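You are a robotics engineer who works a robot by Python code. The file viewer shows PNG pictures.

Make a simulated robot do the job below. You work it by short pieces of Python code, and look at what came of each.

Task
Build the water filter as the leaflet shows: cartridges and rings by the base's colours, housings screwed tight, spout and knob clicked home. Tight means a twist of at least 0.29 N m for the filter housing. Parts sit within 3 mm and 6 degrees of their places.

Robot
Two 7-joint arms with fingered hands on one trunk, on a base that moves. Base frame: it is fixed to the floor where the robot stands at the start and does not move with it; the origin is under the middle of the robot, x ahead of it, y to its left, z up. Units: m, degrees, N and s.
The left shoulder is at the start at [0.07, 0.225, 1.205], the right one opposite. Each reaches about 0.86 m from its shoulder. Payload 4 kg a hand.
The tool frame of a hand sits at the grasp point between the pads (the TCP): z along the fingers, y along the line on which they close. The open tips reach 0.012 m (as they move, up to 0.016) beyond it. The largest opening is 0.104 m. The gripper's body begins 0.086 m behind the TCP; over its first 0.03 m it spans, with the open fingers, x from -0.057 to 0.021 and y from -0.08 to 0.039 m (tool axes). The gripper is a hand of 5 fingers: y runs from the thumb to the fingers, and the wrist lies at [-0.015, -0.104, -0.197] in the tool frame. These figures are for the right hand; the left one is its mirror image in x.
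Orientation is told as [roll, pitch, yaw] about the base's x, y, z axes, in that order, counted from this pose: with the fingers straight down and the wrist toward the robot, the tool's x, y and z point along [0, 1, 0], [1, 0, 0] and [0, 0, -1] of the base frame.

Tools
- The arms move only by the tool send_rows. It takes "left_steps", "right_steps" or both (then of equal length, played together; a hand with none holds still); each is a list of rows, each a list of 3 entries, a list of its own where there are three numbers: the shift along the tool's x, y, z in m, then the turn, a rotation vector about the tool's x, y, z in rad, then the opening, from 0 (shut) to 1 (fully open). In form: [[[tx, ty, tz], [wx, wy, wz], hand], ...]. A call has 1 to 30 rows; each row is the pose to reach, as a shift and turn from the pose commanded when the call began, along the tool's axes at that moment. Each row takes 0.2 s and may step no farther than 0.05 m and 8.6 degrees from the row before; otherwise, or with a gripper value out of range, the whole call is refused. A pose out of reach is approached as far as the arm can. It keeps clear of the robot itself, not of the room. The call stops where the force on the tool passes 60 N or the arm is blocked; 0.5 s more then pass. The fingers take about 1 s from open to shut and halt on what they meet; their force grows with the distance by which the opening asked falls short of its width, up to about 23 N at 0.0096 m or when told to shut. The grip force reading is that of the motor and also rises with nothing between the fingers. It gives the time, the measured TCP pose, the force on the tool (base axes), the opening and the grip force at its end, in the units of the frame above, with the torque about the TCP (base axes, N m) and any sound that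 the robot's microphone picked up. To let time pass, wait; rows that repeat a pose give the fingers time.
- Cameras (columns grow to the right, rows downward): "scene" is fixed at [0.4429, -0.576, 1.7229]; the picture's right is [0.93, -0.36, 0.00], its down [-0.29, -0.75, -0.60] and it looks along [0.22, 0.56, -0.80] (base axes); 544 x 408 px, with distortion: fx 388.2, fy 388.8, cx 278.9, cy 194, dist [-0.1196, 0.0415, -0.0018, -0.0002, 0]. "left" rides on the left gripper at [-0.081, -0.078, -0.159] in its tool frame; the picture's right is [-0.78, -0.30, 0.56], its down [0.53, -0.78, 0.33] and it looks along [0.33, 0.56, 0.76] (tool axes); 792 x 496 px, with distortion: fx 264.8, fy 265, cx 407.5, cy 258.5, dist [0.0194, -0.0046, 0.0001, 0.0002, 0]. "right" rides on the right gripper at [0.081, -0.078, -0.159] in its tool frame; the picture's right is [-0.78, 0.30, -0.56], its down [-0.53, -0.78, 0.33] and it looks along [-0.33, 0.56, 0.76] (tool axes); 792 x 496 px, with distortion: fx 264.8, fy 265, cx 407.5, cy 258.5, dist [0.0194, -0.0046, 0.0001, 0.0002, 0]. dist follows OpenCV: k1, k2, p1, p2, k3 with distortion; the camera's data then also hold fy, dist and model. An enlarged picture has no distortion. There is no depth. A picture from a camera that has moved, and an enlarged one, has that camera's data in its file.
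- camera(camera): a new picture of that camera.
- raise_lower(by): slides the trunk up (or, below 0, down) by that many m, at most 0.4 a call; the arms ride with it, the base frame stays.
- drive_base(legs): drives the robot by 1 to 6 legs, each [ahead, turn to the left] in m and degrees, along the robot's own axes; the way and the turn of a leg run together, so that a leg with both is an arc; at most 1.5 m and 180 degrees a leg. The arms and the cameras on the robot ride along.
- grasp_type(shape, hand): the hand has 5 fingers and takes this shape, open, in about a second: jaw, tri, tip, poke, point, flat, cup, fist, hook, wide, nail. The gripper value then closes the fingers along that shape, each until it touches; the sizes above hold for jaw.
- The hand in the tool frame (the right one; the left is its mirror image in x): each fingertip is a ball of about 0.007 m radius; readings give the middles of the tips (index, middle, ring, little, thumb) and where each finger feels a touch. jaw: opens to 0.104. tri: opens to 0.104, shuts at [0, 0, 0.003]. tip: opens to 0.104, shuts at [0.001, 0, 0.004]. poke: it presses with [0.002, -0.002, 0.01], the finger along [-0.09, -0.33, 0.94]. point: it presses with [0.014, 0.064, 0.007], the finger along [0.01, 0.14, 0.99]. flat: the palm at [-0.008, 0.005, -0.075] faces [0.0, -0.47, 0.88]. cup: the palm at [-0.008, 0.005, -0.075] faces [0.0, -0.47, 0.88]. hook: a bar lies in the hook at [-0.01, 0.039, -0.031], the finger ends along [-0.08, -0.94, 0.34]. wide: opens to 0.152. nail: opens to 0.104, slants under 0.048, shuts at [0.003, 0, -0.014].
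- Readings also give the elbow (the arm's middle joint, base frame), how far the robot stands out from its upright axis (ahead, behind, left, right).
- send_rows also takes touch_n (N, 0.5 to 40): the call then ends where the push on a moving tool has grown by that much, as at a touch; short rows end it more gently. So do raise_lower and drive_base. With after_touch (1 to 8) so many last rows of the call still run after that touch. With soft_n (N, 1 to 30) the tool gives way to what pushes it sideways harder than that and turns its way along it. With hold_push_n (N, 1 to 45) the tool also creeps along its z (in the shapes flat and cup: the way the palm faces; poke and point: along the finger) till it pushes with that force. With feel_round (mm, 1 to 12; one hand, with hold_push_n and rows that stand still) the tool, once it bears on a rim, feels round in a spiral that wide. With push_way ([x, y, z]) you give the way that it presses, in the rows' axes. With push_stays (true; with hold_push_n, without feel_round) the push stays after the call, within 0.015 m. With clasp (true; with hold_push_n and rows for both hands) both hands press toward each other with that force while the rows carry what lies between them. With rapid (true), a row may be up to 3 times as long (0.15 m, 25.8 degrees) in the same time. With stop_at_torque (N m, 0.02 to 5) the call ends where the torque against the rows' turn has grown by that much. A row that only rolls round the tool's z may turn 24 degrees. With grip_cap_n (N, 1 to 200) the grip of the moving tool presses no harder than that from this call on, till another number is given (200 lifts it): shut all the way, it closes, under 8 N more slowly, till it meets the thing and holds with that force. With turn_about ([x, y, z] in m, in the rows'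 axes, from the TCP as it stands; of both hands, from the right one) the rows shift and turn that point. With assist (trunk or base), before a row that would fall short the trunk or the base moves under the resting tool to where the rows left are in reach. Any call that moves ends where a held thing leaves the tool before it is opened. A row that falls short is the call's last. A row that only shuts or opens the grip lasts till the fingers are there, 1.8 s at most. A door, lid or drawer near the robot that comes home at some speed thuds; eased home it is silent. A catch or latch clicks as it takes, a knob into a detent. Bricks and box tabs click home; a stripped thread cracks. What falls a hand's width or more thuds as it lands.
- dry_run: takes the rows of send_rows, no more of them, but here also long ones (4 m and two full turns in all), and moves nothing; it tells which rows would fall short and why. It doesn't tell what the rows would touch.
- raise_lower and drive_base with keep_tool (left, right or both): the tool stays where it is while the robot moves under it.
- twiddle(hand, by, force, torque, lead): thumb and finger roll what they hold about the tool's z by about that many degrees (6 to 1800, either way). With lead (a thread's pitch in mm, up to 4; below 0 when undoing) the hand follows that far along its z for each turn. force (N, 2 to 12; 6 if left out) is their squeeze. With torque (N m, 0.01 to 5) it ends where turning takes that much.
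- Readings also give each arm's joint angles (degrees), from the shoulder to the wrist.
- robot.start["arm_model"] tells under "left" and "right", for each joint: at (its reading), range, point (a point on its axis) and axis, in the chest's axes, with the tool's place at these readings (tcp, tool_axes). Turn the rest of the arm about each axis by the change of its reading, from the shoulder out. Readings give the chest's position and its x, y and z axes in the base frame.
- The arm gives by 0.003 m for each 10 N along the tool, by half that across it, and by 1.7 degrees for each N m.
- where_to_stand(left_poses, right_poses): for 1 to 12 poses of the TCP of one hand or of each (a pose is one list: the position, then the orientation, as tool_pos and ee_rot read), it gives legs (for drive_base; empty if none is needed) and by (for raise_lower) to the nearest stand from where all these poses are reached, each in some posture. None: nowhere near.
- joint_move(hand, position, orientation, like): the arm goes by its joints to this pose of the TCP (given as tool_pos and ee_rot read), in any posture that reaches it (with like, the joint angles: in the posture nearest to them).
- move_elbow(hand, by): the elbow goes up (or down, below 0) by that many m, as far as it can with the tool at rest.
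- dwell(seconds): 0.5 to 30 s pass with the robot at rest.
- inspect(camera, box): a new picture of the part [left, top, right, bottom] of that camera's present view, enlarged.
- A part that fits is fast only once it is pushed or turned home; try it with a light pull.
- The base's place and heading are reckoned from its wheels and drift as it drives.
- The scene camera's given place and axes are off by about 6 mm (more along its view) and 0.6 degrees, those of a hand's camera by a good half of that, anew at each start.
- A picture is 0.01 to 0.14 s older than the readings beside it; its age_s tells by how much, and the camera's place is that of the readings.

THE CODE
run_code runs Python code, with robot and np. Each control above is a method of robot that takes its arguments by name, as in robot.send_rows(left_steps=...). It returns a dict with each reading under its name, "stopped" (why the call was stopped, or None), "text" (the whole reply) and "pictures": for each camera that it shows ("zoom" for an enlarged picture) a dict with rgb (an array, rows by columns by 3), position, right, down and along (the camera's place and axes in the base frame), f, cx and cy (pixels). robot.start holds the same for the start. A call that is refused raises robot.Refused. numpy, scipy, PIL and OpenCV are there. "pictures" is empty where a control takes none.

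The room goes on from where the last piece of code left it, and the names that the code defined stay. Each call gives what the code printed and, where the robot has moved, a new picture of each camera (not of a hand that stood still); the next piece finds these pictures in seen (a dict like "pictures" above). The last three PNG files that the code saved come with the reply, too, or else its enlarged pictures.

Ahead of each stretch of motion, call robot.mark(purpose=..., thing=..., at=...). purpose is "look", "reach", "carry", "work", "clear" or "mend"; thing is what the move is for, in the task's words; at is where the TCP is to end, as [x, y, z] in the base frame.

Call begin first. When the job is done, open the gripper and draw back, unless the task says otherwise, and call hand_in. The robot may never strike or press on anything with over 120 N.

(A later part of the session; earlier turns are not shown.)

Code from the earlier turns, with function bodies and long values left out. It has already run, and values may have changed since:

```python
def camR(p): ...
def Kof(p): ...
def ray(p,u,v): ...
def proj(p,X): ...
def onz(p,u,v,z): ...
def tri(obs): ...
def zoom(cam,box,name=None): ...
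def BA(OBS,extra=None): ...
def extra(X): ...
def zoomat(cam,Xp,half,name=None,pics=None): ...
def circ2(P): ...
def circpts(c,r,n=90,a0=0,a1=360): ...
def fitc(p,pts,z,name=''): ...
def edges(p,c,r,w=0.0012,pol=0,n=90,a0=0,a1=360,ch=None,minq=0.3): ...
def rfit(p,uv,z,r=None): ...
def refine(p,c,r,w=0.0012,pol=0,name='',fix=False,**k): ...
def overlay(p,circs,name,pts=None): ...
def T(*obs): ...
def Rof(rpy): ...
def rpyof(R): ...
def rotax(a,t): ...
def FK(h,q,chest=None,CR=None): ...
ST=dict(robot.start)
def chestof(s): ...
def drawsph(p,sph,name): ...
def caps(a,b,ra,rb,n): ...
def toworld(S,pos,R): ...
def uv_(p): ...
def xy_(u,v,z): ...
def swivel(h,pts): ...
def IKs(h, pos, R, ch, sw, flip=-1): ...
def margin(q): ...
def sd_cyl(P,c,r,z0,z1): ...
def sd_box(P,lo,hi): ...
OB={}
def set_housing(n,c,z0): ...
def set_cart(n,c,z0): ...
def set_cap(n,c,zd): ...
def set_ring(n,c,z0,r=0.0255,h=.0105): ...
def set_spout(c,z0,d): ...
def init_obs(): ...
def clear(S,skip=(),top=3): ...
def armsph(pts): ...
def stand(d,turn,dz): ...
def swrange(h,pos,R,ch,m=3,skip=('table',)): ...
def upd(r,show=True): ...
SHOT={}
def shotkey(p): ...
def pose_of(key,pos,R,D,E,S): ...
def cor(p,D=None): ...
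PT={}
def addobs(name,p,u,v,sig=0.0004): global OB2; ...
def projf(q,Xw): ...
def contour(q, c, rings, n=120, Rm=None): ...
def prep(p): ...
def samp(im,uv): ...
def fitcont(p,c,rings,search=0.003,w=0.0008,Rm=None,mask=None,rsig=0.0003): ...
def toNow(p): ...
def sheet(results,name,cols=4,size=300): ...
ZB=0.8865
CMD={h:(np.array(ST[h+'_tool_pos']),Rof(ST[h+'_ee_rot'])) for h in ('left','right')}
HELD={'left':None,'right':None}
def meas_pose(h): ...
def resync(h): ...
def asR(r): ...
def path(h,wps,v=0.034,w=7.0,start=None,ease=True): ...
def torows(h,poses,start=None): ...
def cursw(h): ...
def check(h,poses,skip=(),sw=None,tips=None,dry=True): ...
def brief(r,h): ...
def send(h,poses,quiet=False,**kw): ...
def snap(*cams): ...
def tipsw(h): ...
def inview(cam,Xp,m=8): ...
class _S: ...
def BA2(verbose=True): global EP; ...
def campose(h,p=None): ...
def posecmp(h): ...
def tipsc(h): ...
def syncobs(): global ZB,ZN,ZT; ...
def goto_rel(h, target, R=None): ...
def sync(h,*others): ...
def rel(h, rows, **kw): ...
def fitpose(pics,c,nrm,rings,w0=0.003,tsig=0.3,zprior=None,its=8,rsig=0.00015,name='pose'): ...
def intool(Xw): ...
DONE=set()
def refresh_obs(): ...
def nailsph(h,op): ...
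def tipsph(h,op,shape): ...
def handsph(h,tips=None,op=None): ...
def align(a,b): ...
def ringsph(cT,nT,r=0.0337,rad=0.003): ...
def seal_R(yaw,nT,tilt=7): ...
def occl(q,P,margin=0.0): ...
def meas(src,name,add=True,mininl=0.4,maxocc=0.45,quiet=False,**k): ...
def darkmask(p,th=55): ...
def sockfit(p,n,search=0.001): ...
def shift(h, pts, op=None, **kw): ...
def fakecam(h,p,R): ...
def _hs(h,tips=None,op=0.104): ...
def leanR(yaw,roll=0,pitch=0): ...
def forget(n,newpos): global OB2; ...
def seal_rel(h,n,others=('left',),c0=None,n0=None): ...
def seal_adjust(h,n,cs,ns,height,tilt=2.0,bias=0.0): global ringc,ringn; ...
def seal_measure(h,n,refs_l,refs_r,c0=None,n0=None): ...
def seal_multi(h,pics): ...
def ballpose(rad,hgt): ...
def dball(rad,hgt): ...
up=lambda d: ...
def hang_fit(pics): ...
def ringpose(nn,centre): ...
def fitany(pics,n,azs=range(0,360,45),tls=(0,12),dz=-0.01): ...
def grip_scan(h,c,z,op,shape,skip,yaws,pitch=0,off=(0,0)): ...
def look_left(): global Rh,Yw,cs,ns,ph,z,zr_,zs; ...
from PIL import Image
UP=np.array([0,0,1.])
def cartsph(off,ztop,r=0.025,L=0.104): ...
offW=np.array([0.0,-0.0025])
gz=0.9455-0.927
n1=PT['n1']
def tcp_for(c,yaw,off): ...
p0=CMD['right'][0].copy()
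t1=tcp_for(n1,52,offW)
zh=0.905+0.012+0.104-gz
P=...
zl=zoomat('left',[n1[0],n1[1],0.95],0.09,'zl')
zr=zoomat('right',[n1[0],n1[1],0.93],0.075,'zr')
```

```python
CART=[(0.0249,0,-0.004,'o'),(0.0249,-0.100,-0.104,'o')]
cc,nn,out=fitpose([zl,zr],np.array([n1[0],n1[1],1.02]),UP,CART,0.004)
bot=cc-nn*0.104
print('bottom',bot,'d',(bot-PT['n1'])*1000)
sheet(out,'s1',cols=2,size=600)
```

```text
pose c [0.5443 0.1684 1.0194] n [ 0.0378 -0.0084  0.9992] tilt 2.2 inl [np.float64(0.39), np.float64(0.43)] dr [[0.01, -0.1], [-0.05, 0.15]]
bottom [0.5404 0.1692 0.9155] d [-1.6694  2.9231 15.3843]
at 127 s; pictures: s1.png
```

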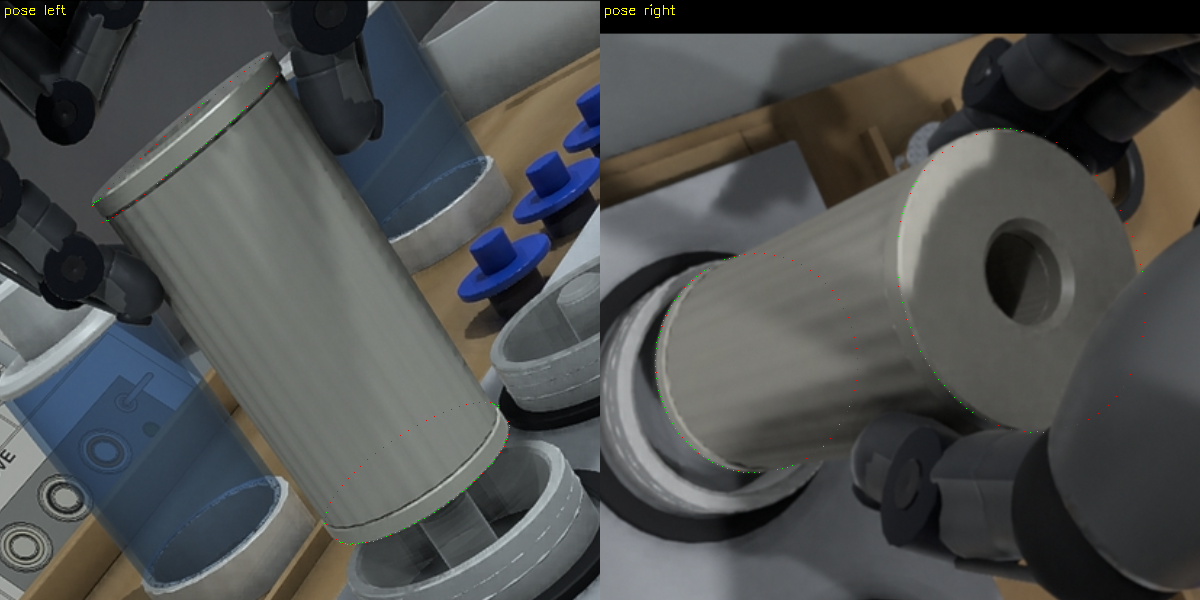

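```python
import cv2
from scipy.optimize import least_squares
from scipy.ndimage import map_coordinates, gaussian_filter
from scipy.spatial.transform import Rotation as Rot
def revpts(q,c,n,items,dr=None):
    """items: ('s',r,z0,z1) side lines; ('n'|'f'|'a',r,z) near/far/all arc. returns P, tangent T, item index"""
    cam=np.array(q['position'],float); Ps=[];Ts=[];I=[]
    d=cam-c; d=d-n*(d@n); D=np.linalg.norm(d); e1=d/D; e2=np.cross(n,e1)
    for k,it in enumerate(items):
        r=it[1]+(0 if dr is None else dr[k]); a=np.arccos(min(it[1]/D,0.999))
        if it[0]=='s':
            zs=np.linspace(it[2],it[3],it[4] if len(it)>4 else 24)
            for s in(1,-1):
                Ps.append(c+np.outer(zs,n)+r*(np.cos(a)*e1+s*np.sin(a)*e2)); Ts.append(np.tile(n,(len(zs),1))); I+= [k]*len(zs)
        else:
            if it[0]=='n': th=np.linspace(-1,1,30)*(a-0.08)
            elif it[0]=='f': th=np.pi+np.linspace(-1,1,30)*(np.pi-a-0.08)
            else: th=np.linspace(0,2*np.pi,56,endpoint=False)
            Ps.append(c+n*it[2]+r*(np.outer(np.cos(th),e1)+np.outer(np.sin(th),e2))); Ts.append(np.outer(-np.sin(th),e1)+np.outer(np.cos(th),e2)); I+=[k]*len(th)
    return np.vstack(Ps),np.vstack(Ts),np.array(I)
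def fitrev(pics,c,n,items,w0=0.004,fixn=False,zprior=None,its=7,rsig=0.0002,name='rev',tsig=0.3,quiet=False,fixz=False):
    c=np.array(c,float); n=np.array(n,float); n/=np.linalg.norm(n); n0=n.copy(); c0=c.copy()
    qs=[cor(p) for p in pics]
    IT=items if isinstance(items[0],list) else [items]*len(pics)
    ims=[gaussian_filter(np.log(p['rgb'].astype(float)+12),(1.0,1.0,0)) for p in pics]
    drs=[np.zeros(len(i)) for i in IT]
    for it in range(its):
        w=max(w0*0.6**it,0.0007); obs=[]
        for q,im,items_,dr in zip(qs,ims,IT,drs):
            Pw,Tw,I=revpts(q,c,n,items_,dr)
            uv=projf(q,Pw); t=projf(q,Pw+Tw*1e-4)-uv; t/=np.linalg.norm(t,axis=1)[:,None]+1e-12; N=np.c_[-t[:,1],t[:,0]]
            sc=q['f']/np.linalg.norm(Pw.mean(0)-np.array(q['position']))
            W=max(w*sc,2.0); s=np.arange(-W-1,W+1.01,0.5)
            g=0
            for o in(-2,0,2):
                X=uv[:,None,:]+s[None,:,None]*N[:,None,:]+o*t[:,None,:]
                g=g+np.stack([map_coordinates(im[...,k],[X[...,1],X[...,0]],order=1,mode='nearest') for k in range(3)],-1)/3
            G=np.linalg.norm(g[:,2:]-g[:,:-2],axis=-1); ss=s[1:-1]
            Gw=G*np.exp(-0.5*(ss/(W*1.0))**2)[None]
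            j=np.clip(Gw.argmax(1),1,len(ss)-2); ar=np.arange(len(j))
            a_,b_,c_=G[ar,j-1],G[ar,j],G[ar,j+1]; off=np.clip(0.5*(a_-c_)/(a_-2*b_+c_-1e-9),-1,1)*0.5
            tgt=uv+(ss[j]+off)[:,None]*N
            H,Wd=im.shape[:2]; ok=(uv[:,0]>3)&(uv[:,0]<Wd-4)&(uv[:,1]>3)&(uv[:,1]<H-4)
            wt=np.minimum(b_/0.05,1)*ok*(b_>0.012)
            obs.append((tgt,N,wt,sc))
        def unpack(x):
            nn=n if fixn else Rot.from_rotvec([x[3],x[4],0]).apply(n)
            k=5; D=[]
            for i in IT: D.append(x[k:k+len(i)]); k+=len(i)
            return c+x[:3],nn,D
        def f(x,raw=False):
            cc,nn,D=unpack(x); res=[]
            for q,items_,dr,(tgt,N,wt,sc) in zip(qs,IT,D,obs):
                Pw,_,_=revpts(q,cc,nn,items_,dr); e=((projf(q,Pw)-tgt)*N).sum(1)/sc
                if raw: res.append(e); continue
                k=max(w/4,0.0002); res.append(wt*np.sign(e)*np.sqrt(np.log1p((e/k)**2)))
            if raw: return res
            res+= [np.concatenate(D)/rsig*1.5,(nn-n0)[:2]/tsig,x[3:5]*(1e3 if fixn else 0)]
            if zprior is not None: res.append([(cc[2]-zprior[0])/zprior[1]])
            return np.concatenate(res)
        x0=np.r_[np.zeros(5),np.concatenate(drs)]
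        x=least_squares(f,x0,x_scale=np.r_[[1e-4]*3,[3e-3]*2,[1e-4]*(len(x0)-5)],diff_step=None,max_nfev=25).x
        E=f(x,True); c,n,drs=unpack(x)
    out=[]
    for p,q,items_,dr,e,o in zip(pics,qs,IT,drs,E,obs):
        Pw,_,_=revpts(q,c,n,items_,dr); out.append((name+' '+p.get('cam',''),dict(p=p,P=Pw,uv=projf(q,Pw),inl=(np.abs(e)<0.00035)&(o[2]>0.2))))
    if not quiet: print(name,'c',np.round(c,4),'n',np.round(n,4),'tilt %.1f'%np.degrees(np.arccos(n[2])),'inl',[round(o[1]['inl'].mean(),2) for o in out],'dr',[np.round(d*1000,2).tolist() for d in drs])
    return c,n,out
def show(out,name='s1',size=650):
    ims=[]
    for nm,o in out:
        im=o['p']['rgb'].copy(); uv=o['uv']; lo=uv.min(0); hi=uv.max(0); m=(lo+hi)/2; hs=max(hi-lo)/2*1.15
        M=np.array([[size/2/hs,0,size/2-m[0]*size/2/hs],[0,size/2/hs,size/2-m[1]*size/2/hs]])
        im=cv2.warpAffine(im,M,(size,size),flags=cv2.INTER_CUBIC)
        for (u,v),i in zip(uv@M[:,:2].T+M[:,2],o['inl']): cv2.circle(im,(int(round(u*16)),int(round(v*16))),20,(0,255,0) if i else (255,0,0),-1,cv2.LINE_AA,4)
        ims.append(im)
    Image.fromarray(np.hstack(ims)).save(name+'.png')
CL=[('s',0.0240,-0.008,-0.097),('s',0.0249,-0.001,-0.004,3),('s',0.0249,-0.100,-0.103,3),('n',0.0249,-0.104),('f',0.0249,0.0)]
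CR=[('s',0.0240,-0.03,-0.097),('n',0.0249,-0.104),('a',0.0249,0.0),('a',0.0094,0.0)]
cc,nn,out=fitrev([zl,zr],cc,nn,[CL,CR],0.002,rsig=0.0004)
bot=cc-nn*0.104
print('bottom',bot,'d',(bot-PT['n1'])*1000)
show(out)
```

```text
rev c [0.5418 0.1687 1.0203] n [ 0.0092 -0.0066  0.9999] tilt 0.6 inl [np.float64(0.92), np.float64(0.64)] dr [[0.39, -0.04, 0.2, 0.33, 0.2], [0.17, 0.67, -0.29, -0.56]]
bottom [0.5409 0.1694 0.9163] d [-1.2222  3.1284 16.2329]
at 127 s; pictures: s1.png
```

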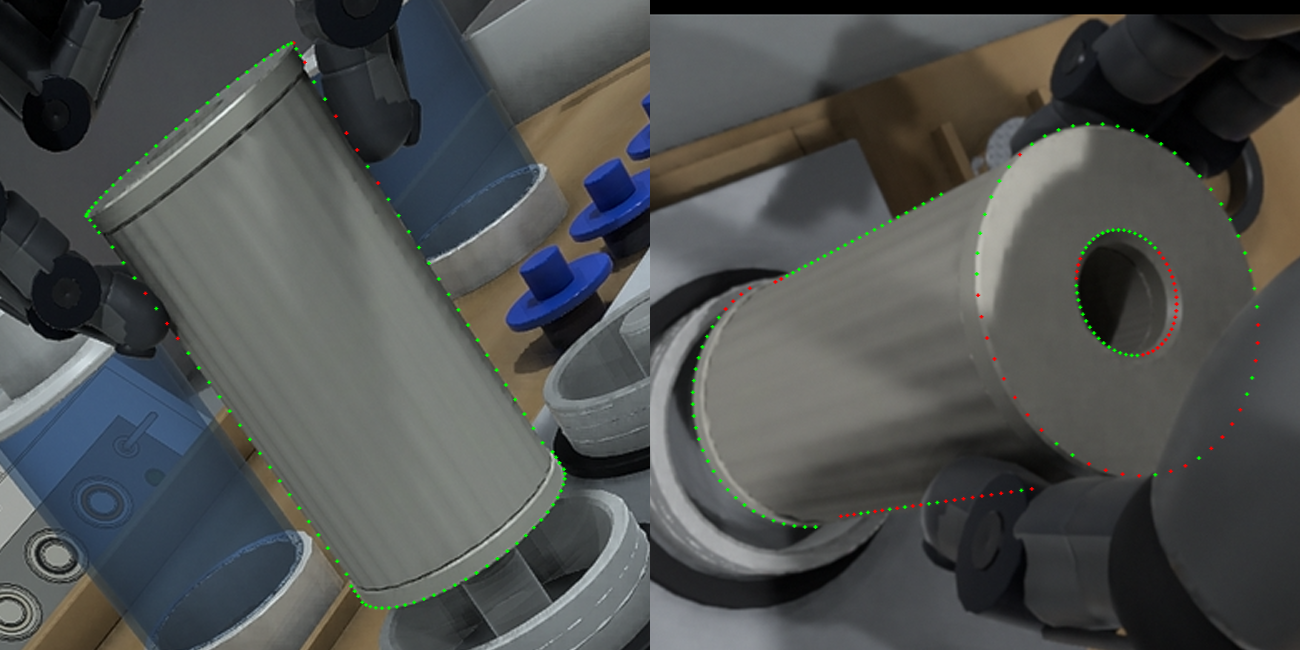

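```python
d=PT['n1']-bot; d[2]=0
print(d)
robot.mark(purpose='carry',thing='white cartridge',at=[float(t1[0]+d[0]),float(t1[1]+d[1]),0.965])
steps=[d+[0,0,-0.004]]+[d+[0,0,-z] for z in (0.008,0.013,0.018,0.023,0.028,0.033,0.037,0.040)]
r=shift('right',steps,touch_n=4)
snap('left')
zl=zoomat('left',[n1[0],n1[1],0.93],0.09,'zl'); zr=zoomat('right',[n1[0],n1[1],0.92],0.075,'zr')
```

```text
[ 0.0012 -0.0031  0.    ]
STOPPED: stopped in row 9 (right hand): the force on the tool changed by as much as was asked; the commanded pose now lies on the row's line, as far along as the tool got
t 129.1 | tool_pos [0.5467, 0.1664, 0.9668] | ee_rot [0.0, -0.1, 52.0] | force [-0.9, 0.4, 1.0] | wrist_torque [0.03, 0.01, 0.01] | opening 0.0402 | gripper_force 14.4 | joint angles [34.6, 17.0, -65.1, 116.5, 19.1, -81.8, 36.0] | elbow [0.4851, -0.2188, 1.0637]
   > right_touch: [[0.0076, 0.0209, 0.0039], [-0.0082, 0.0213, 0.004], -, -, [0.0014, -0.0273, 0.0024]]
   > right joints allow a turn about the tool's z of: [60.0, -220.0]
   > stopped in row 9 (right hand): the force on the tool changed by as much as was asked; the commanded pose now lies on the row's line, as far along as the tool got
right at [0.5449 0.166  0.967 ] [-0.12 -0.14 51.75]
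at 129 s; pictures: scene, right, zl.png, zr.png
```

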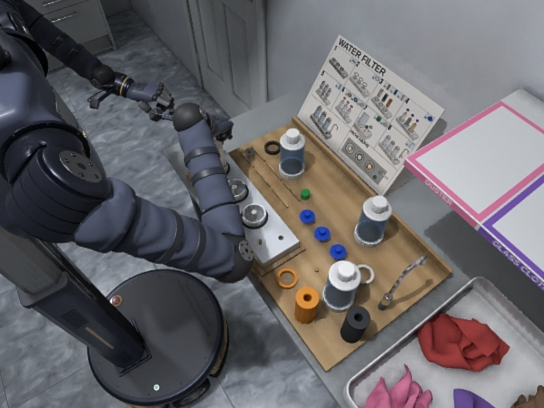

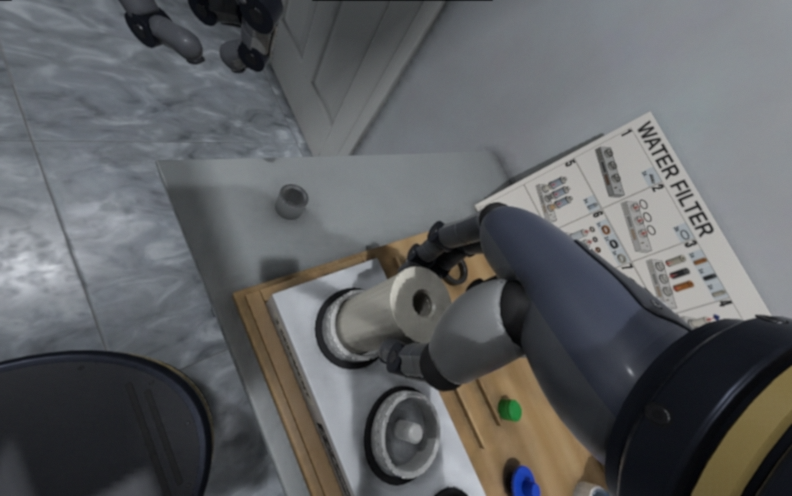

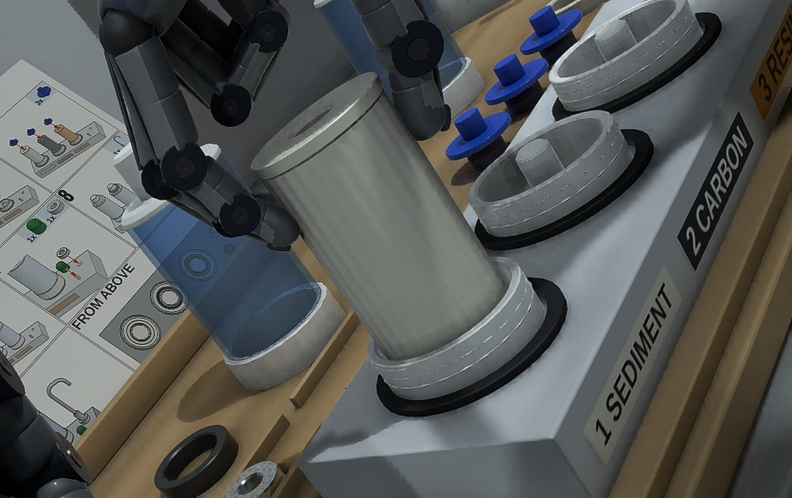

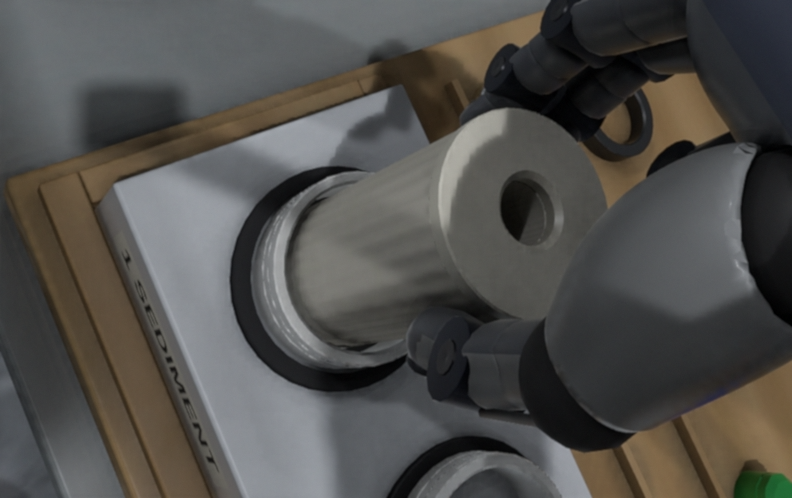

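```python
CL2=[('s',0.0243,-0.008,-0.075),('s',0.0249,-0.001,-0.004,3),('f',0.0250,0.0)]
CR2=[('s',0.0242,-0.03,-0.075),('a',0.0247,0.0)]
cc,nn,out=fitrev([zl,zr],[n1[0],n1[1],0.985],UP,[CL2,CR2],0.002,rsig=0.0003)
set_cart('white',PT['n1'],ZB)
print(OB['white'])
HELD['right']=None
grip_scan('right',PT['black'],0.926,0.66,'tri',('black',),range(-45,121,15))
print('socket2')
grip_scan('right',PT['n2'],0.966,0.66,'tri',(),range(-45,121,15))
```

```text
rev c [0.5434 0.1655 0.9854] n [-0.0097 -0.0098  0.9999] tilt 0.8 inl [np.float64(0.77), np.float64(0.63)] dr [[0.15, -0.33, 0.15], [0.0, 0.0]]
[('c', array([0.5421, 0.1663, 0.9001]), 0.0245, np.float64(0.8800886521817166), np.float64(0.9840886521817166))]
  -45 [(0.004, 'bin', 39), (0.0298, 'orange', 28)] sw (0, 120) (0.1069, 'h3')
  -30 [(0.004, 'bin', 39), (0.0341, 'orange', 28)] sw (0, 110) (0.1188, 'h3')
  -15 [(0.004, 'bin', 39), (0.0259, 'spout', 20)] sw (0, 120) (0.1311, 'h3')
  0 [(0.0052, 'spout', 20), (0.0091, 'bin', 39)] sw (0, 120) (0.143, 'h3')
  15 [(-0.0006, 'spout', 20), (0.0446, 'h3', 19)] sw (0, 120) (0.1526, 'black')
  30 [(0.0011, 'spout', 34), (0.0345, 'h3', 20)] sw (0, 120) (0.1526, 'black')
  45 [(-0.0078, 'h2', 23), (0.0196, 'h3', 20)] sw (0, 120) (0.1526, 'black')
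  60 [(-0.0148, 'h2', 37), (0.0, 'h3', 20)] sw (0, 120) (0.1524, 'black')
  75 [(-0.0143, 'h3', 20), (0.0242, 'bin', 31)] sw (10, 120) (0.1487, 'black')
  90 [(-0.0143, 'h3', 34), (0.006, 'bin', 32)] sw (30, 120) (0.132, 'shelf')
  105 [(-0.0098, 'h3', 34), (0.006, 'bin', 32)] sw (40, 120) (0.1073, 'shelf')
  120 [(0.0018, 'h3', 42), (0.006, 'bin', 32)] sw (50, 120) (0.0849, 'shelf')
socket2
  -45 [(0.0061, 'h2', 25), (0.0524, 'white', 27)] sw (100, 110) None
  -30 [(0.017, 'h2', 39), (0.0655, 'white', 27)] sw (90, 120) None
  -15 [(0.0556, 'h1', 22), (0.0751, 'leaflet', 25)] sw (0, 120) (0.1591, 'white')
  0 [(0.0119, 'h1', 22), (0.052, 'leaflet', 25)] sw (0, 120) (0.1176, 'orange')
  15 [(-0.0003, 'h1', 22), (0.0448, 'leaflet', 39)] sw (0, 120) (0.1168, 'orange')
  30 [(0.0201, 'h1', 36), (0.0555, 'leaflet', 39)] sw (0, 120) (0.1218, 'orange')
  45 [(0.0629, 'h1', 36), (0.0648, 'white', 20)] sw (0, 120) (0.1289, 'orange')
  60 [(0.0496, 'white', 20), (0.0976, 'h1', 35)] sw (0, 120) (0.1334, 'orange')
  75 [(0.0392, 'white', 20), (0.102, 's2', 41)] sw (0, 120) (0.1334, 'orange')
  90 [(0.0304, 'white', 21), (0.0323, 'orange', 32)] sw (0, 120) (0.1294, 'orange')
  105 [(0.0203, 'h3', 32), (0.0282, 'white', 35)] sw (0, 120) (0.122, 'orange')
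  120 [(0.0318, 'white', 35), (0.0342, 'h3', 32)] sw (10, 120) (0.117, 'orange')
at 129 s; pictures: none, as the robot has not moved
```

```python
print(uv_(PT['black']))
grip_scan('right',uv_(PT['black']),0.926,0.66,'tri',('black',),range(-45,121,15))
print('socket2')
grip_scan('right',uv_(PT['n2']),0.966,0.66,'tri',(),range(-45,121,15))
```

```text
[ 0.5912 -0.5297  0.9456]
  -45 [(0.004, 'bin', 39), (0.073, 'table', 39)] sw (0, 120) (0.1862, 'bin')
  -30 [(0.004, 'bin', 39), (0.073, 'table', 39)] sw (0, 120) (0.1924, 'bin')
  -15 [(0.004, 'bin', 39), (0.073, 'table', 39)] sw (0, 120) (0.198, 'bin')
  0 [(0.004, 'bin', 39), (0.073, 'table', 39)] sw (0, 120) (0.2008, 'bin')
  15 [(0.004, 'bin', 39), (0.073, 'table', 39)] sw (0, 120) (0.2002, 'bin')
  30 [(0.0218, 'bin', 38), (0.0303, 'spout', 23)] sw (0, 120) (0.1963, 'bin')
  45 [(0.0059, 'spout', 37), (0.0351, 'h3', 23)] sw (10, 120) (0.1899, 'bin')
  60 [(-0.0246, 'h3', 23), (0.0527, 'cap3', 25)] sw (20, 110) (0.1825, 'bin')
  75 [(-0.0067, 'h3', 37), (0.0034, 'orange', 23)] sw (30, 120) (0.1758, 'bin')
  90 [(-0.004, 'orange', 37), (0.0476, 'base', 25)] sw (50, 120) (0.1714, 'bin')
  105 [(0.0061, 'bin', 32), (0.0397, 'orange', 36)] sw (60, 120) (0.1703, 'bin')
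  120 [(0.006, 'bin', 32), (0.075, 'table', 32)] sw (70, 120) (0.1703, 'bin')
socket2
  -45 [(0.0218, 'h3', 38), (0.0364, 'spout', 39)] sw (100, 110) None
  -30 [(0.0073, 'h2', 24), (0.0823, 'h3', 37)] sw (0, 120) None
  -15 [(-0.0089, 'h2', 39), (0.0947, 'wall', 25)] sw (0, 120) (0.1546, 'orange')
  0 [(0.0549, 'h2', 38), (0.0741, 'leaflet', 25)] sw (0, 120) (0.1763, 'orange')
  15 [(0.0674, 'leaflet', 39), (0.0723, 'h1', 23)] sw (0, 120) (0.1925, 'orange')
  30 [(0.0192, 'h1', 23), (0.0769, 'leaflet', 39)] sw (0, 120) (0.1994, 'orange')
  45 [(-0.014, 'h1', 37), (0.0979, 'wall', 39)] sw (0, 120) (0.1957, 'orange')
  60 [(0.0287, 'h1', 37), (0.0943, 'white', 22)] sw (0, 120) (0.1843, 'orange')
  75 [(0.0447, 'white', 22), (0.0865, 'h1', 37)] sw (0, 120) (0.1702, 'orange')
  90 [(-0.0024, 'white', 23), (0.0447, 'orange', 30)] sw (10, 120) (0.1568, 'orange')
  105 [(0.0002, 'white', 37), (0.0176, 'black', 32)] sw (20, 120) (0.1442, 'orange')
  120 [(-0.0078, 'h3', 31), (0.0236, 'black', 32)] sw (30, 120) (0.1353, 'orange')
at 129 s; pictures: none, as the robot has not moved
```

```python
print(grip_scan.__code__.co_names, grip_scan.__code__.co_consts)
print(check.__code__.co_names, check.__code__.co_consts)
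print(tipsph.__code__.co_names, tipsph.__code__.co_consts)
print(np.round(tipsph('right',0.066,'tri')[18:],3))
```

```text
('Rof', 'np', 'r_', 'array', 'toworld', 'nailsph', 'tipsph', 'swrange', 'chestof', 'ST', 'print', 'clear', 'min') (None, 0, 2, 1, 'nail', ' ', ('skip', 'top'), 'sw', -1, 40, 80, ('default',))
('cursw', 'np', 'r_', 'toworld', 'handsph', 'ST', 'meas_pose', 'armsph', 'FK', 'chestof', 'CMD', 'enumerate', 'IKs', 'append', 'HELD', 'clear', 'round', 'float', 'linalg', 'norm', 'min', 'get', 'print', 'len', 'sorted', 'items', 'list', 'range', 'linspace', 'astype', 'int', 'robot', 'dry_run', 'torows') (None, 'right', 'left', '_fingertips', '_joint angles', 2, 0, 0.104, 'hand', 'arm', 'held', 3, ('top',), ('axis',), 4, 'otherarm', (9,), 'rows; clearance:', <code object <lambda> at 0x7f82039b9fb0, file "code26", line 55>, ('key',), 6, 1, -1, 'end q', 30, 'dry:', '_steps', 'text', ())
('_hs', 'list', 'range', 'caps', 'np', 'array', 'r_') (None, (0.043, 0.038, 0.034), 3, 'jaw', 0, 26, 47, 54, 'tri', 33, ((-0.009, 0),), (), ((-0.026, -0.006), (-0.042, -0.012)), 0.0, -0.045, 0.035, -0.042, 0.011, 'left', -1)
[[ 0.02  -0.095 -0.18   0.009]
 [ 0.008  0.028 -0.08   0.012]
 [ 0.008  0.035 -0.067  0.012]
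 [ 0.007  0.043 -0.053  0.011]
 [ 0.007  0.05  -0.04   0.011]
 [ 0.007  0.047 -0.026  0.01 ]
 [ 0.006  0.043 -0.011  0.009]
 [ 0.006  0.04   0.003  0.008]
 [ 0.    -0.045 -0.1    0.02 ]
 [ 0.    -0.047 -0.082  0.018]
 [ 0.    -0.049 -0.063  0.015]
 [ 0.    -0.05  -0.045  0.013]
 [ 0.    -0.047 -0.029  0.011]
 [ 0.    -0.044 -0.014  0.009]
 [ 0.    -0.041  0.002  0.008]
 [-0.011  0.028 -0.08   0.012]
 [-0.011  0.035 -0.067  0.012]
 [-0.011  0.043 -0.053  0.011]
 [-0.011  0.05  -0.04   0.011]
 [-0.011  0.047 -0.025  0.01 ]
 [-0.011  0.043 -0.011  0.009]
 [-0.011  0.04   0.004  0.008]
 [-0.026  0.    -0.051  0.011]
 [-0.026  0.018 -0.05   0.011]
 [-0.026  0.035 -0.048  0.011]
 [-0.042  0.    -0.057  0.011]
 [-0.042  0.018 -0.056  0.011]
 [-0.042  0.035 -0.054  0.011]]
at 129 s; pictures: none, as the robot has not moved
```

```python
grip_scan('right',PT['black'],0.926,0.068,'tri',('black',),range(-45,121,15))
print('socket2')
grip_scan('right',PT['n2'],0.966,0.068,'tri',(),range(-45,121,15))
print('orange')
grip_scan('right',PT['orange'],0.926,0.068,'tri',('black','orange'),range(-45,151,15))
```

```text
-45 [(0.0151, 'bin', 39), (0.0209, 'h3', 29)] sw (0, 120) (0.1069, 'h3')
  -30 [(0.0191, 'bin', 39), (0.034, 'orange', 30)] sw (0, 110) (0.1188, 'h3')
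  -15 [(0.0256, 'bin', 39), (0.04, 'spout', 22)] sw (0, 120) (0.1311, 'h3')
  0 [(0.0335, 'spout', 22), (0.0341, 'bin', 39)] sw (0, 120) (0.143, 'h3')
  15 [(0.0325, 'h3', 21), (0.0334, 'spout', 22)] sw (0, 120) (0.1526, 'black')
  30 [(0.0194, 'h3', 22), (0.0319, 'spout', 36)] sw (0, 120) (0.1526, 'black')
  45 [(0.0068, 'h3', 22), (0.0326, 'bin', 32)] sw (0, 120) (0.1526, 'black')
  60 [(-0.0034, 'h3', 22), (0.0247, 'bin', 32)] sw (0, 120) (0.1524, 'black')
  75 [(-0.0082, 'h3', 22), (0.0191, 'bin', 32)] sw (10, 120) (0.1487, 'black')
  90 [(-0.008, 'h3', 36), (0.0159, 'bin', 32)] sw (30, 120) (0.132, 'shelf')
  105 [(-0.0077, 'h3', 36), (0.0151, 'bin', 32)] sw (40, 120) (0.1073, 'shelf')
  120 [(-0.0001, 'h3', 36), (0.0165, 'bin', 32)] sw (50, 120) (0.0849, 'shelf')
socket2
  -45 [(0.0308, 'white', 30), (0.0552, 's2', 39)] sw (100, 110) None
  -30 [(0.0418, 'white', 30), (0.0552, 's2', 39)] sw (90, 120) None
  -15 [(0.054, 'white', 30), (0.0552, 's2', 39)] sw (0, 120) (0.1591, 'white')
  0 [(0.0551, 's2', 39), (0.066, 'white', 31)] sw (0, 120) (0.1176, 'orange')
  15 [(0.0551, 's2', 39), (0.0686, 'white', 24)] sw (0, 120) (0.1168, 'orange')
  30 [(0.0551, 's2', 39), (0.0568, 'white', 23)] sw (0, 120) (0.1218, 'orange')
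  45 [(0.0444, 'white', 23), (0.0551, 's2', 39)] sw (0, 120) (0.1289, 'orange')
  60 [(0.0329, 'white', 23), (0.0551, 's2', 39)] sw (0, 120) (0.1334, 'orange')
  75 [(0.0238, 'white', 23), (0.0551, 's2', 39)] sw (0, 120) (0.1334, 'orange')
  90 [(0.019, 'white', 23), (0.0551, 's2', 39)] sw (0, 120) (0.1294, 'orange')
  105 [(0.0195, 'white', 37), (0.0551, 's2', 39)] sw (0, 120) (0.122, 'orange')
  120 [(0.018, 'white', 37), (0.0551, 's2', 39)] sw (10, 120) (0.117, 'orange')
orange
  -45 [(0.0172, 'h3', 22), (0.073, 'table', 39)] sw (0, 110) (0.1526, 'orange')
  -30 [(0.005, 'h3', 22), (0.073, 'table', 39)] sw (0, 110) (0.1526, 'orange')
  -15 [(-0.004, 'h3', 22), (0.073, 'table', 39)] sw (0, 120) (0.1526, 'orange')
  0 [(-0.0069, 'h3', 22), (0.073, 'table', 39)] sw (0, 120) (0.1526, 'orange')
  15 [(-0.0074, 'h3', 36), (0.073, 'table', 39)] sw (0, 120) (0.1526, 'orange')
  30 [(-0.0052, 'h3', 36), (0.073, 'table', 39)] sw (0, 120) (0.1526, 'orange')
  45 [(0.0029, 'h3', 42), (0.073, 'table', 39)] sw (0, 120) (0.1526, 'orange')
  60 [(0.0027, 'h3', 45), (0.0721, 'ro', 25)] sw (10, 120) (0.1512, 'orange')
  75 [(0.0045, 'h3', 45), (0.0698, 'ro', 25)] sw (20, 120) (0.1431, 'h3')
  90 [(0.0092, 'h3', 44), (0.0695, 'ro', 25)] sw (30, 120) (0.1311, 'h3')
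  105 [(0.0108, 'h3', 43), (0.0681, 'ro', 39)] sw (40, 120) (0.1186, 'h3')
  120 [(0.0146, 'h3', 43), (0.0687, 'ro', 39)] sw (50, 120) (0.1066, 'h3')
  135 [(0.0218, 'h3', 43), (0.0712, 'ro', 39)] sw (60, 120) (0.0962, 'h3')
  150 [(0.0097, 'h3', 29), (0.073, 'table', 39)] sw (70, 120) (0.0887, 'spout')
at 129 s; pictures: none, as the robot has not moved
```

```python
p0=CMD['right'][0].copy(); cb=PT['black']; offW=np.array([0.0,-0.003])
tb=tcp_for(cb,5,offW)
P=[(p0,CMD['right'][1],0.66)]+path('right',[([p0[0],p0[1],1.005],52,0.66),([p0[0]+0.004,p0[1]-0.04,1.035],48,0.66),([0.60,-0.2,1.05],24,0.66),([0.655,-0.345,1.035],7,0.66),([tb[0]-0.002,tb[1],0.985],5,0.66),([tb[0],tb[1],0.926],5,0.66)],v=0.036)
P=[(p,R,0.66) for p,R,o in P]
check('right',P,skip=('black',))
```

```text
23 rows; clearance: [('hand', 'white', 0.0084, 0, 32), ('hand', 'spout', 0.0296, 22, 22), ('hand', 'h3', 0.034, 17, 25), ('hand', 'bin', 0.0369, 22, 39), ('hand', 's1', 0.0567, 0, 39), ('hand', 'orange', 0.0653, 20, 32)]
end q [-12.  36.  27. 102.  42. -67.  -6.]
dry: every row is in reach
right fingertips at the last pose, as now bent (base frame): [[0.727, -0.371, 0.922], [0.727, -0.389, 0.922], [0.7, -0.408, 0.991], [0.699, -0.42, 0.998], [0.67, -0.384, 0.924]]
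at 129 s; pictures: scene
```

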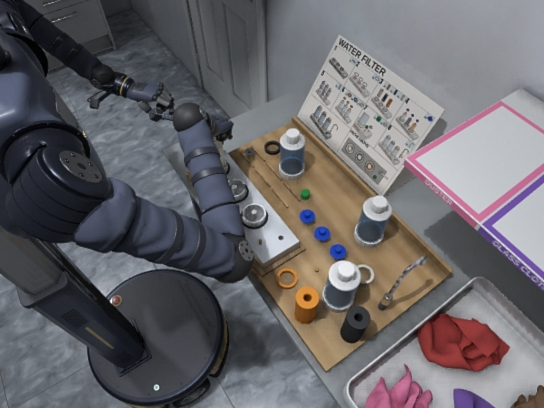

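```python
robot.mark(purpose='clear',thing='white cartridge',at=[float(p0[0]),float(p0[1]),1.02])
send('right',P[:1],quiet=True)
robot.mark(purpose='reach',thing='black cartridge',at=[float(tb[0]),float(tb[1]),0.926])
r=send('right',P[1:])
sync('right','left')
zr=zoomat('right',[cb[0],cb[1],0.91],0.075,'zr')
CR0=[('s',0.0242,-0.03,-0.097),('n',0.0249,-0.104),('a',0.0247,0.0)]
cc,nn,out=fitrev([zr],cb,UP,CR0,0.003,fixn=True,zprior=(0.9455,0.0002)); show(out)
```

```text
t 135.4 | tool_pos [0.7025, -0.3846, 0.9258] | ee_rot [-0.2, 0.2, 5.5] | force [-0.1, -0.2, -0.3] | wrist_torque [0.0, -0.01, 0.01] | opening 0.0688 | gripper_force 0.0 | joint angles [-8.5, 89.8, -28.6, 101.0, 46.6, -22.7, 50.2] | elbow [0.3706, -0.504, 1.3105]
   > right joints allow a turn about the tool's z of: [160.0, 0.0]
   cmd [ 0.6982 -0.3828  0.926 ] [0. 0. 5.]
right at [ 0.7016 -0.3829  0.9248] [-0.18  0.24  5.45]
rev c [ 0.6942 -0.382   0.9451] n [0. 0. 1.] tilt 0.0 inl [np.float64(0.81)] dr [[0.07, -0.41, -0.07]]
at 135 s; pictures: scene, right, zr.png, s1.png
```

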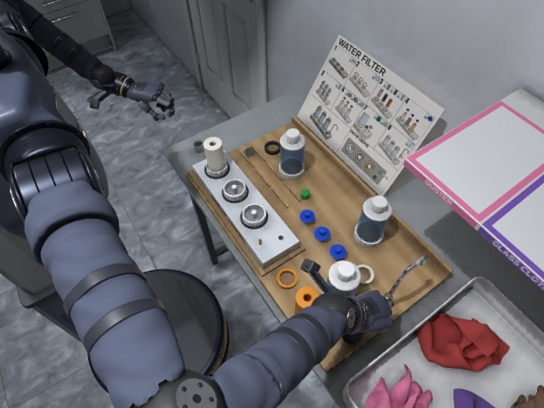

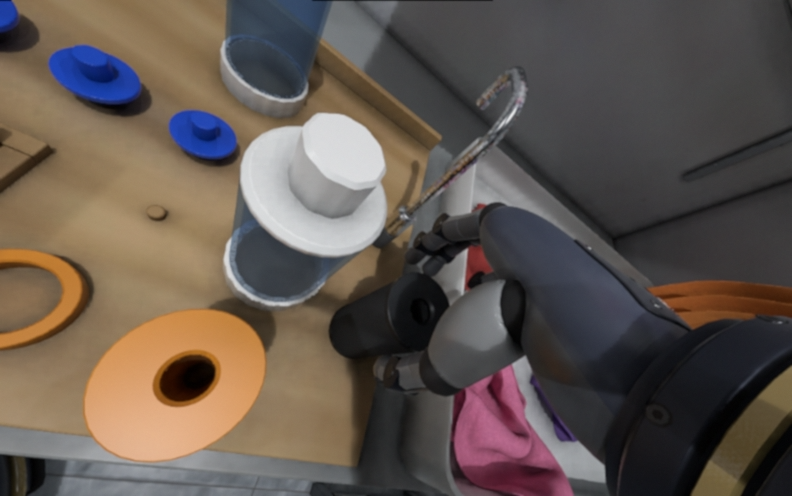

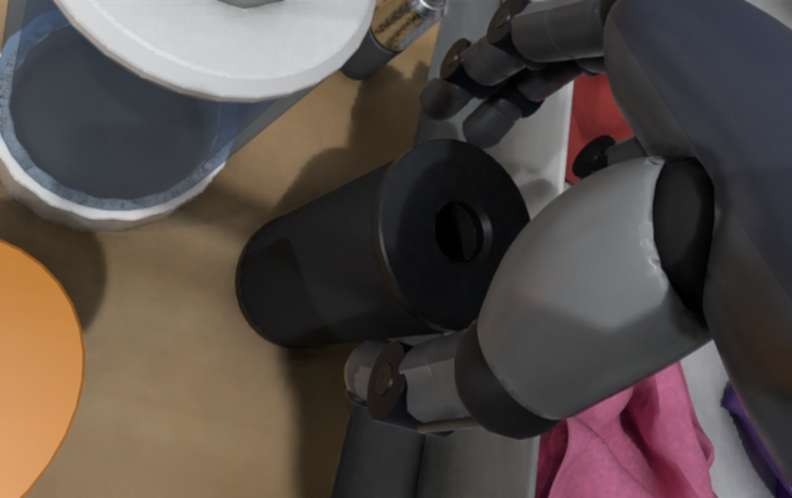

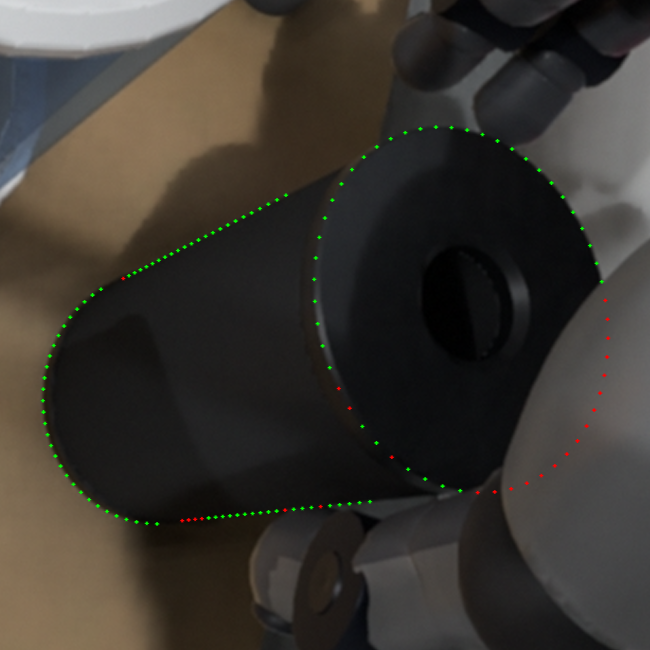

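```python
zh3=zoomat('right',[PT['h3'][0],PT['h3'][1],0.95],0.075,'zh3')
zh1=zoomat('left',[PT['h1'][0],PT['h1'][1],0.92],0.09,'zh1')
zw=zoomat('left',[n1[0],n1[1],0.93],0.09,'zl')
```

```text
at 135 s; pictures: zh3.png, zh1.png, zl.png
```

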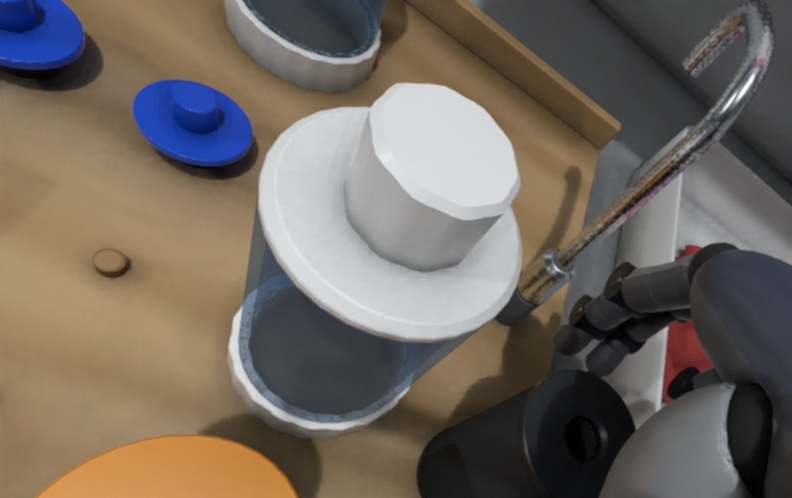

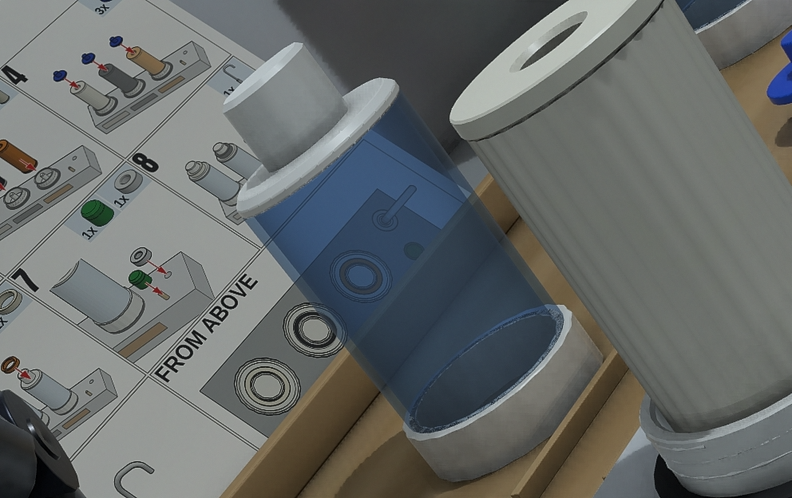

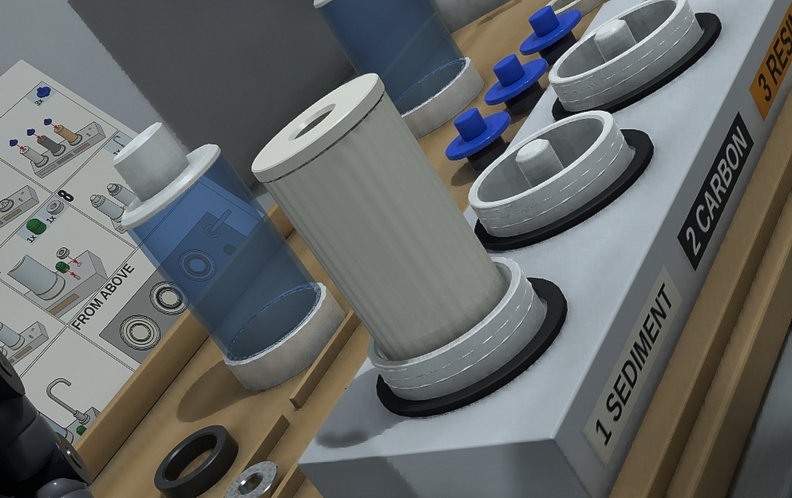

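```python
pos,R=campose('right'); want=tcp_for(cc,5.45,offW); d=want-pos; d[2]=0.001; print(d)
KEEP={'zh3':zh3,'zh1':zh1}
r=rel('right',[[(R.T@d).tolist(),[0,0,0],0.6],[(R.T@d).tolist(),[0,0,0],0.3]],grip_cap_n=14)
print(ST['right_touch'])
```

```text
[-0.0045  0.0012  0.001 ]
t 136.7 | tool_pos [0.6978, -0.3825, 0.9265] | ee_rot [-0.2, 0.2, 5.4] | force [-0.9, 0.2, -0.3] | wrist_torque [0.01, -0.01, -0.05] | opening 0.0412 | gripper_force 13.8 | joint angles [-9.1, 91.1, -29.4, 102.3, 43.4, -22.0, 54.6] | elbow [0.3697, -0.5038, 1.3189]
   > right_touch: [[0.0068, 0.0224, 0.004], [-0.0081, 0.0236, 0.0041], -, -, [0.0001, -0.0255, 0.0027]]
   > right joints allow a turn about the tool's z of: [160.0, 0.0]
right at [ 0.6975 -0.3827  0.9267] [-0.31  0.21  5.54]
[[0.0068, 0.0224, 0.004], [-0.0081, 0.0236, 0.0041], None, None, [0.0001, -0.0255, 0.0027]]
at 137 s; pictures: scene, right
```

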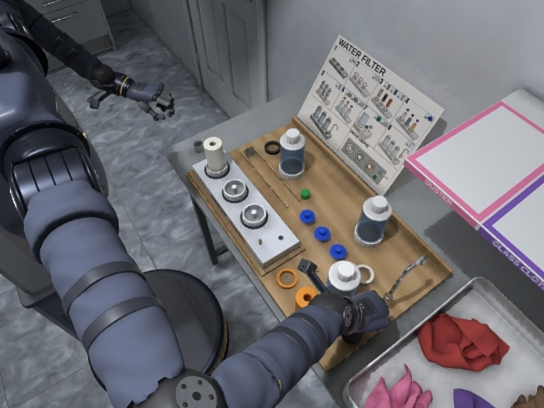

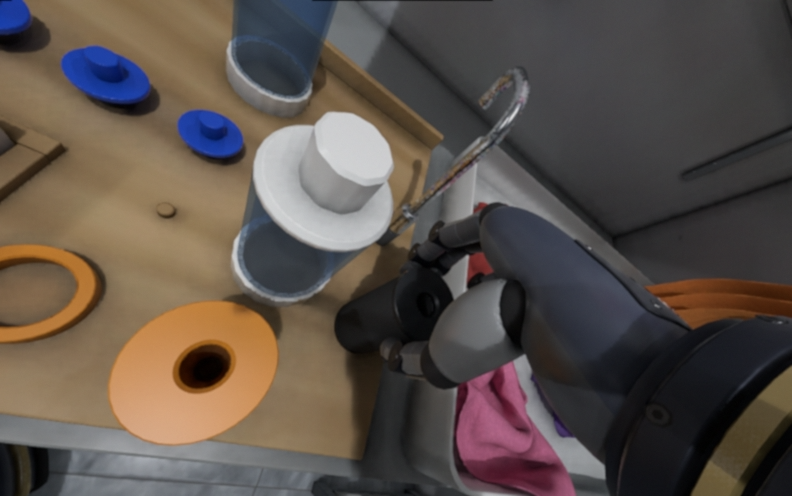

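```python
offB=np.array([0.0,-0.0012]); gz=0.9455-0.9267
HELD['right']=cartsph(offB,-gz); n2=PT['n2']
p0=CMD['right'][0].copy(); t2=tcp_for(n2,15,offB); zh=0.905+0.012+0.104-gz
P=path('right',[([p0[0]-0.001,p0[1],0.965],5.5,0.3),([0.66,-0.385,1.03],6,0.3),([0.605,-0.32,1.06],8,0.3),([0.575,-0.1,1.045],12,0.3),([t2[0],t2[1]-0.012,zh+0.018],15,0.3),([t2[0],t2[1],zh],15,0.3)],v=0.036)
check('right',P,skip=('black',))
```

```text
19 rows; clearance: [('held', 'table', -0.0018, 0, 5), ('held', 's2', 0.0009, 18, 5), ('held', 'orange', 0.0176, 5, 5), ('held', 'h3', 0.0255, 0, 5), ('held', 'base', 0.0259, 18, 5), ('held', 'bin', 0.0353, 0, 5)]
end q [ 101.   16. -128.  129.   40.  -75.  127.]
dry: right hand would fall short: row 9, 10, 11, 12, 13, 14, 15, 16, 17, 18, 19 (row 9: joint 4 at its end (1 is at the shoulder); short by 0.011 m and 0.0 degrees; another posture of the arm reaches the last pose; with assist the robot looks for a place from which the rows are in reach)
right fingertips at the last pose, as now bent (base frame): [[0.592, 0.087, 1.002], [0.598, 0.07, 1.001], [0.568, 0.045, 1.062], [0.57, 0.034, 1.069], [0.539, 0.064, 1.002]]
at 137 s; pictures: scene
```

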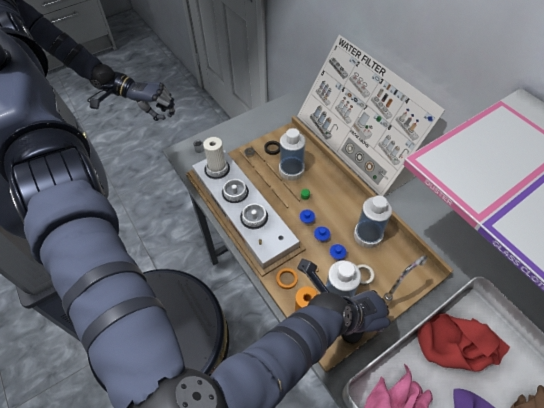

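```python
t2=tcp_for(n2,48,offB)
P=path('right',[([p0[0]-0.001,p0[1],0.965],5.5,0.3),([0.665,-0.385,1.03],18,0.3),([0.61,-0.32,1.055],45,0.3),([0.585,-0.1,1.04],48,0.3),([t2[0],t2[1]-0.012,zh+0.018],48,0.3),([t2[0],t2[1],zh],48,0.3)],v=0.036)
check('right',P,skip=('black',))
```

```text
21 rows; clearance: [('held', 'table', -0.002, 0, 5), ('held', 's2', 0.0009, 20, 5), ('held', 'orange', 0.0123, 9, 5), ('held', 'h3', 0.0255, 0, 5), ('held', 'base', 0.0259, 20, 5), ('held', 's3', 0.0336, 16, 5)]
end q [ 103.   28. -131.  130.   29.  -51.   96.]
dry: every row is in reach
right fingertips at the last pose, as now bent (base frame): [[0.579, 0.098, 1.002], [0.593, 0.086, 1.002], [0.582, 0.049, 1.062], [0.589, 0.041, 1.069], [0.548, 0.05, 1.002]]
at 137 s; pictures: scene
```

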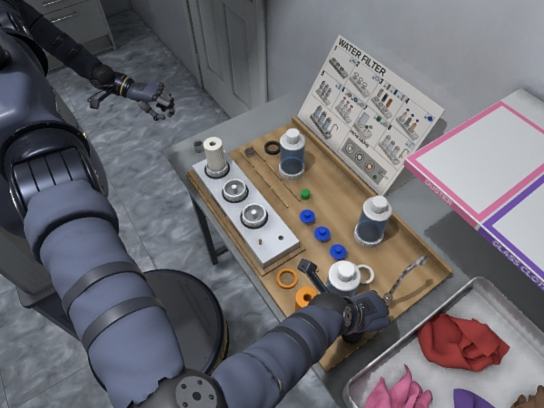

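```python
robot.mark(purpose='carry',thing='black cartridge',at=[float(t2[0]),float(t2[1]),0.966])
r=send('right',P)
forget('black',np.array([n2[0],n2[1],1.02])); DONE.add('black'); OB.pop('black',None)
sync('right','left')
zl=zoomat('left',[n2[0],n2[1],0.95],0.09,'zl'); zr=zoomat('right',[n2[0],n2[1],0.93],0.075,'zr')
meas(zr,'n2',maxocc=0.7,mininl=0.3); meas(zl,'n2',maxocc=0.8,mininl=0.3);meas(zl,'n3',maxocc=0.8,mininl=0.3)
BA2(False)
pos,R=campose('right'); c0=pos+R@np.r_[offB,-gz]
cc,nn,out=fitrev([zl,zr],c0,UP,[CL,CR0],0.004,rsig=0.0003)
bot=cc-nn*0.104
print('bottom',bot,'d',(bot-PT['n2'])*1000)
show(out)
```

```text
t 142.1 | tool_pos [0.5669, 0.0721, 1.0055] | ee_rot [0.1, -0.2, 47.4] | force [-0.6, -0.1, -0.8] | wrist_torque [-0.02, 0.01, 0.0] | opening 0.0393 | gripper_force 13.6 | joint angles [35.1, 32.7, -58.1, 129.9, 27.6, -83.8, 38.1] | elbow [0.4869, -0.3053, 1.0945]
   > right_touch: [[0.0071, 0.0208, 0.0037], [-0.0087, 0.0216, 0.0043], -, -, [0.0001, -0.0252, 0.0029]]
   > right joints allow a turn about the tool's z of: [40.0, -230.0]
   cmd [0.5656 0.0699 1.0022] [ 0.  0. 48.]
right at [0.5652 0.0728 1.0046] [-0.03 -0.2  47.51]
n2 right d(mm) [-0.33 -0.47] dr [0.46 0.21] inl 0.38 
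n2 left d(mm) [1.1  0.02] dr [0.63 0.04] inl 0.38 
n3 left d(mm) [0.66 0.49] dr [ 0.22 -0.53] inl 0.20 REJECT
rev c [0.5666 0.0703 1.0228] n [ 0.0151 -0.0181  0.9997] tilt 1.4 inl [np.float64(0.72), np.float64(0.66)] dr [[0.33, -0.01, -0.19, -0.4, -0.17], [0.14, -0.25, 0.25]]
bottom [0.565  0.0722 0.9188] d [ 0.1657  3.3341 18.7625]
at 142 s; pictures: scene, right, zl.png, zr.png, s1.png
```

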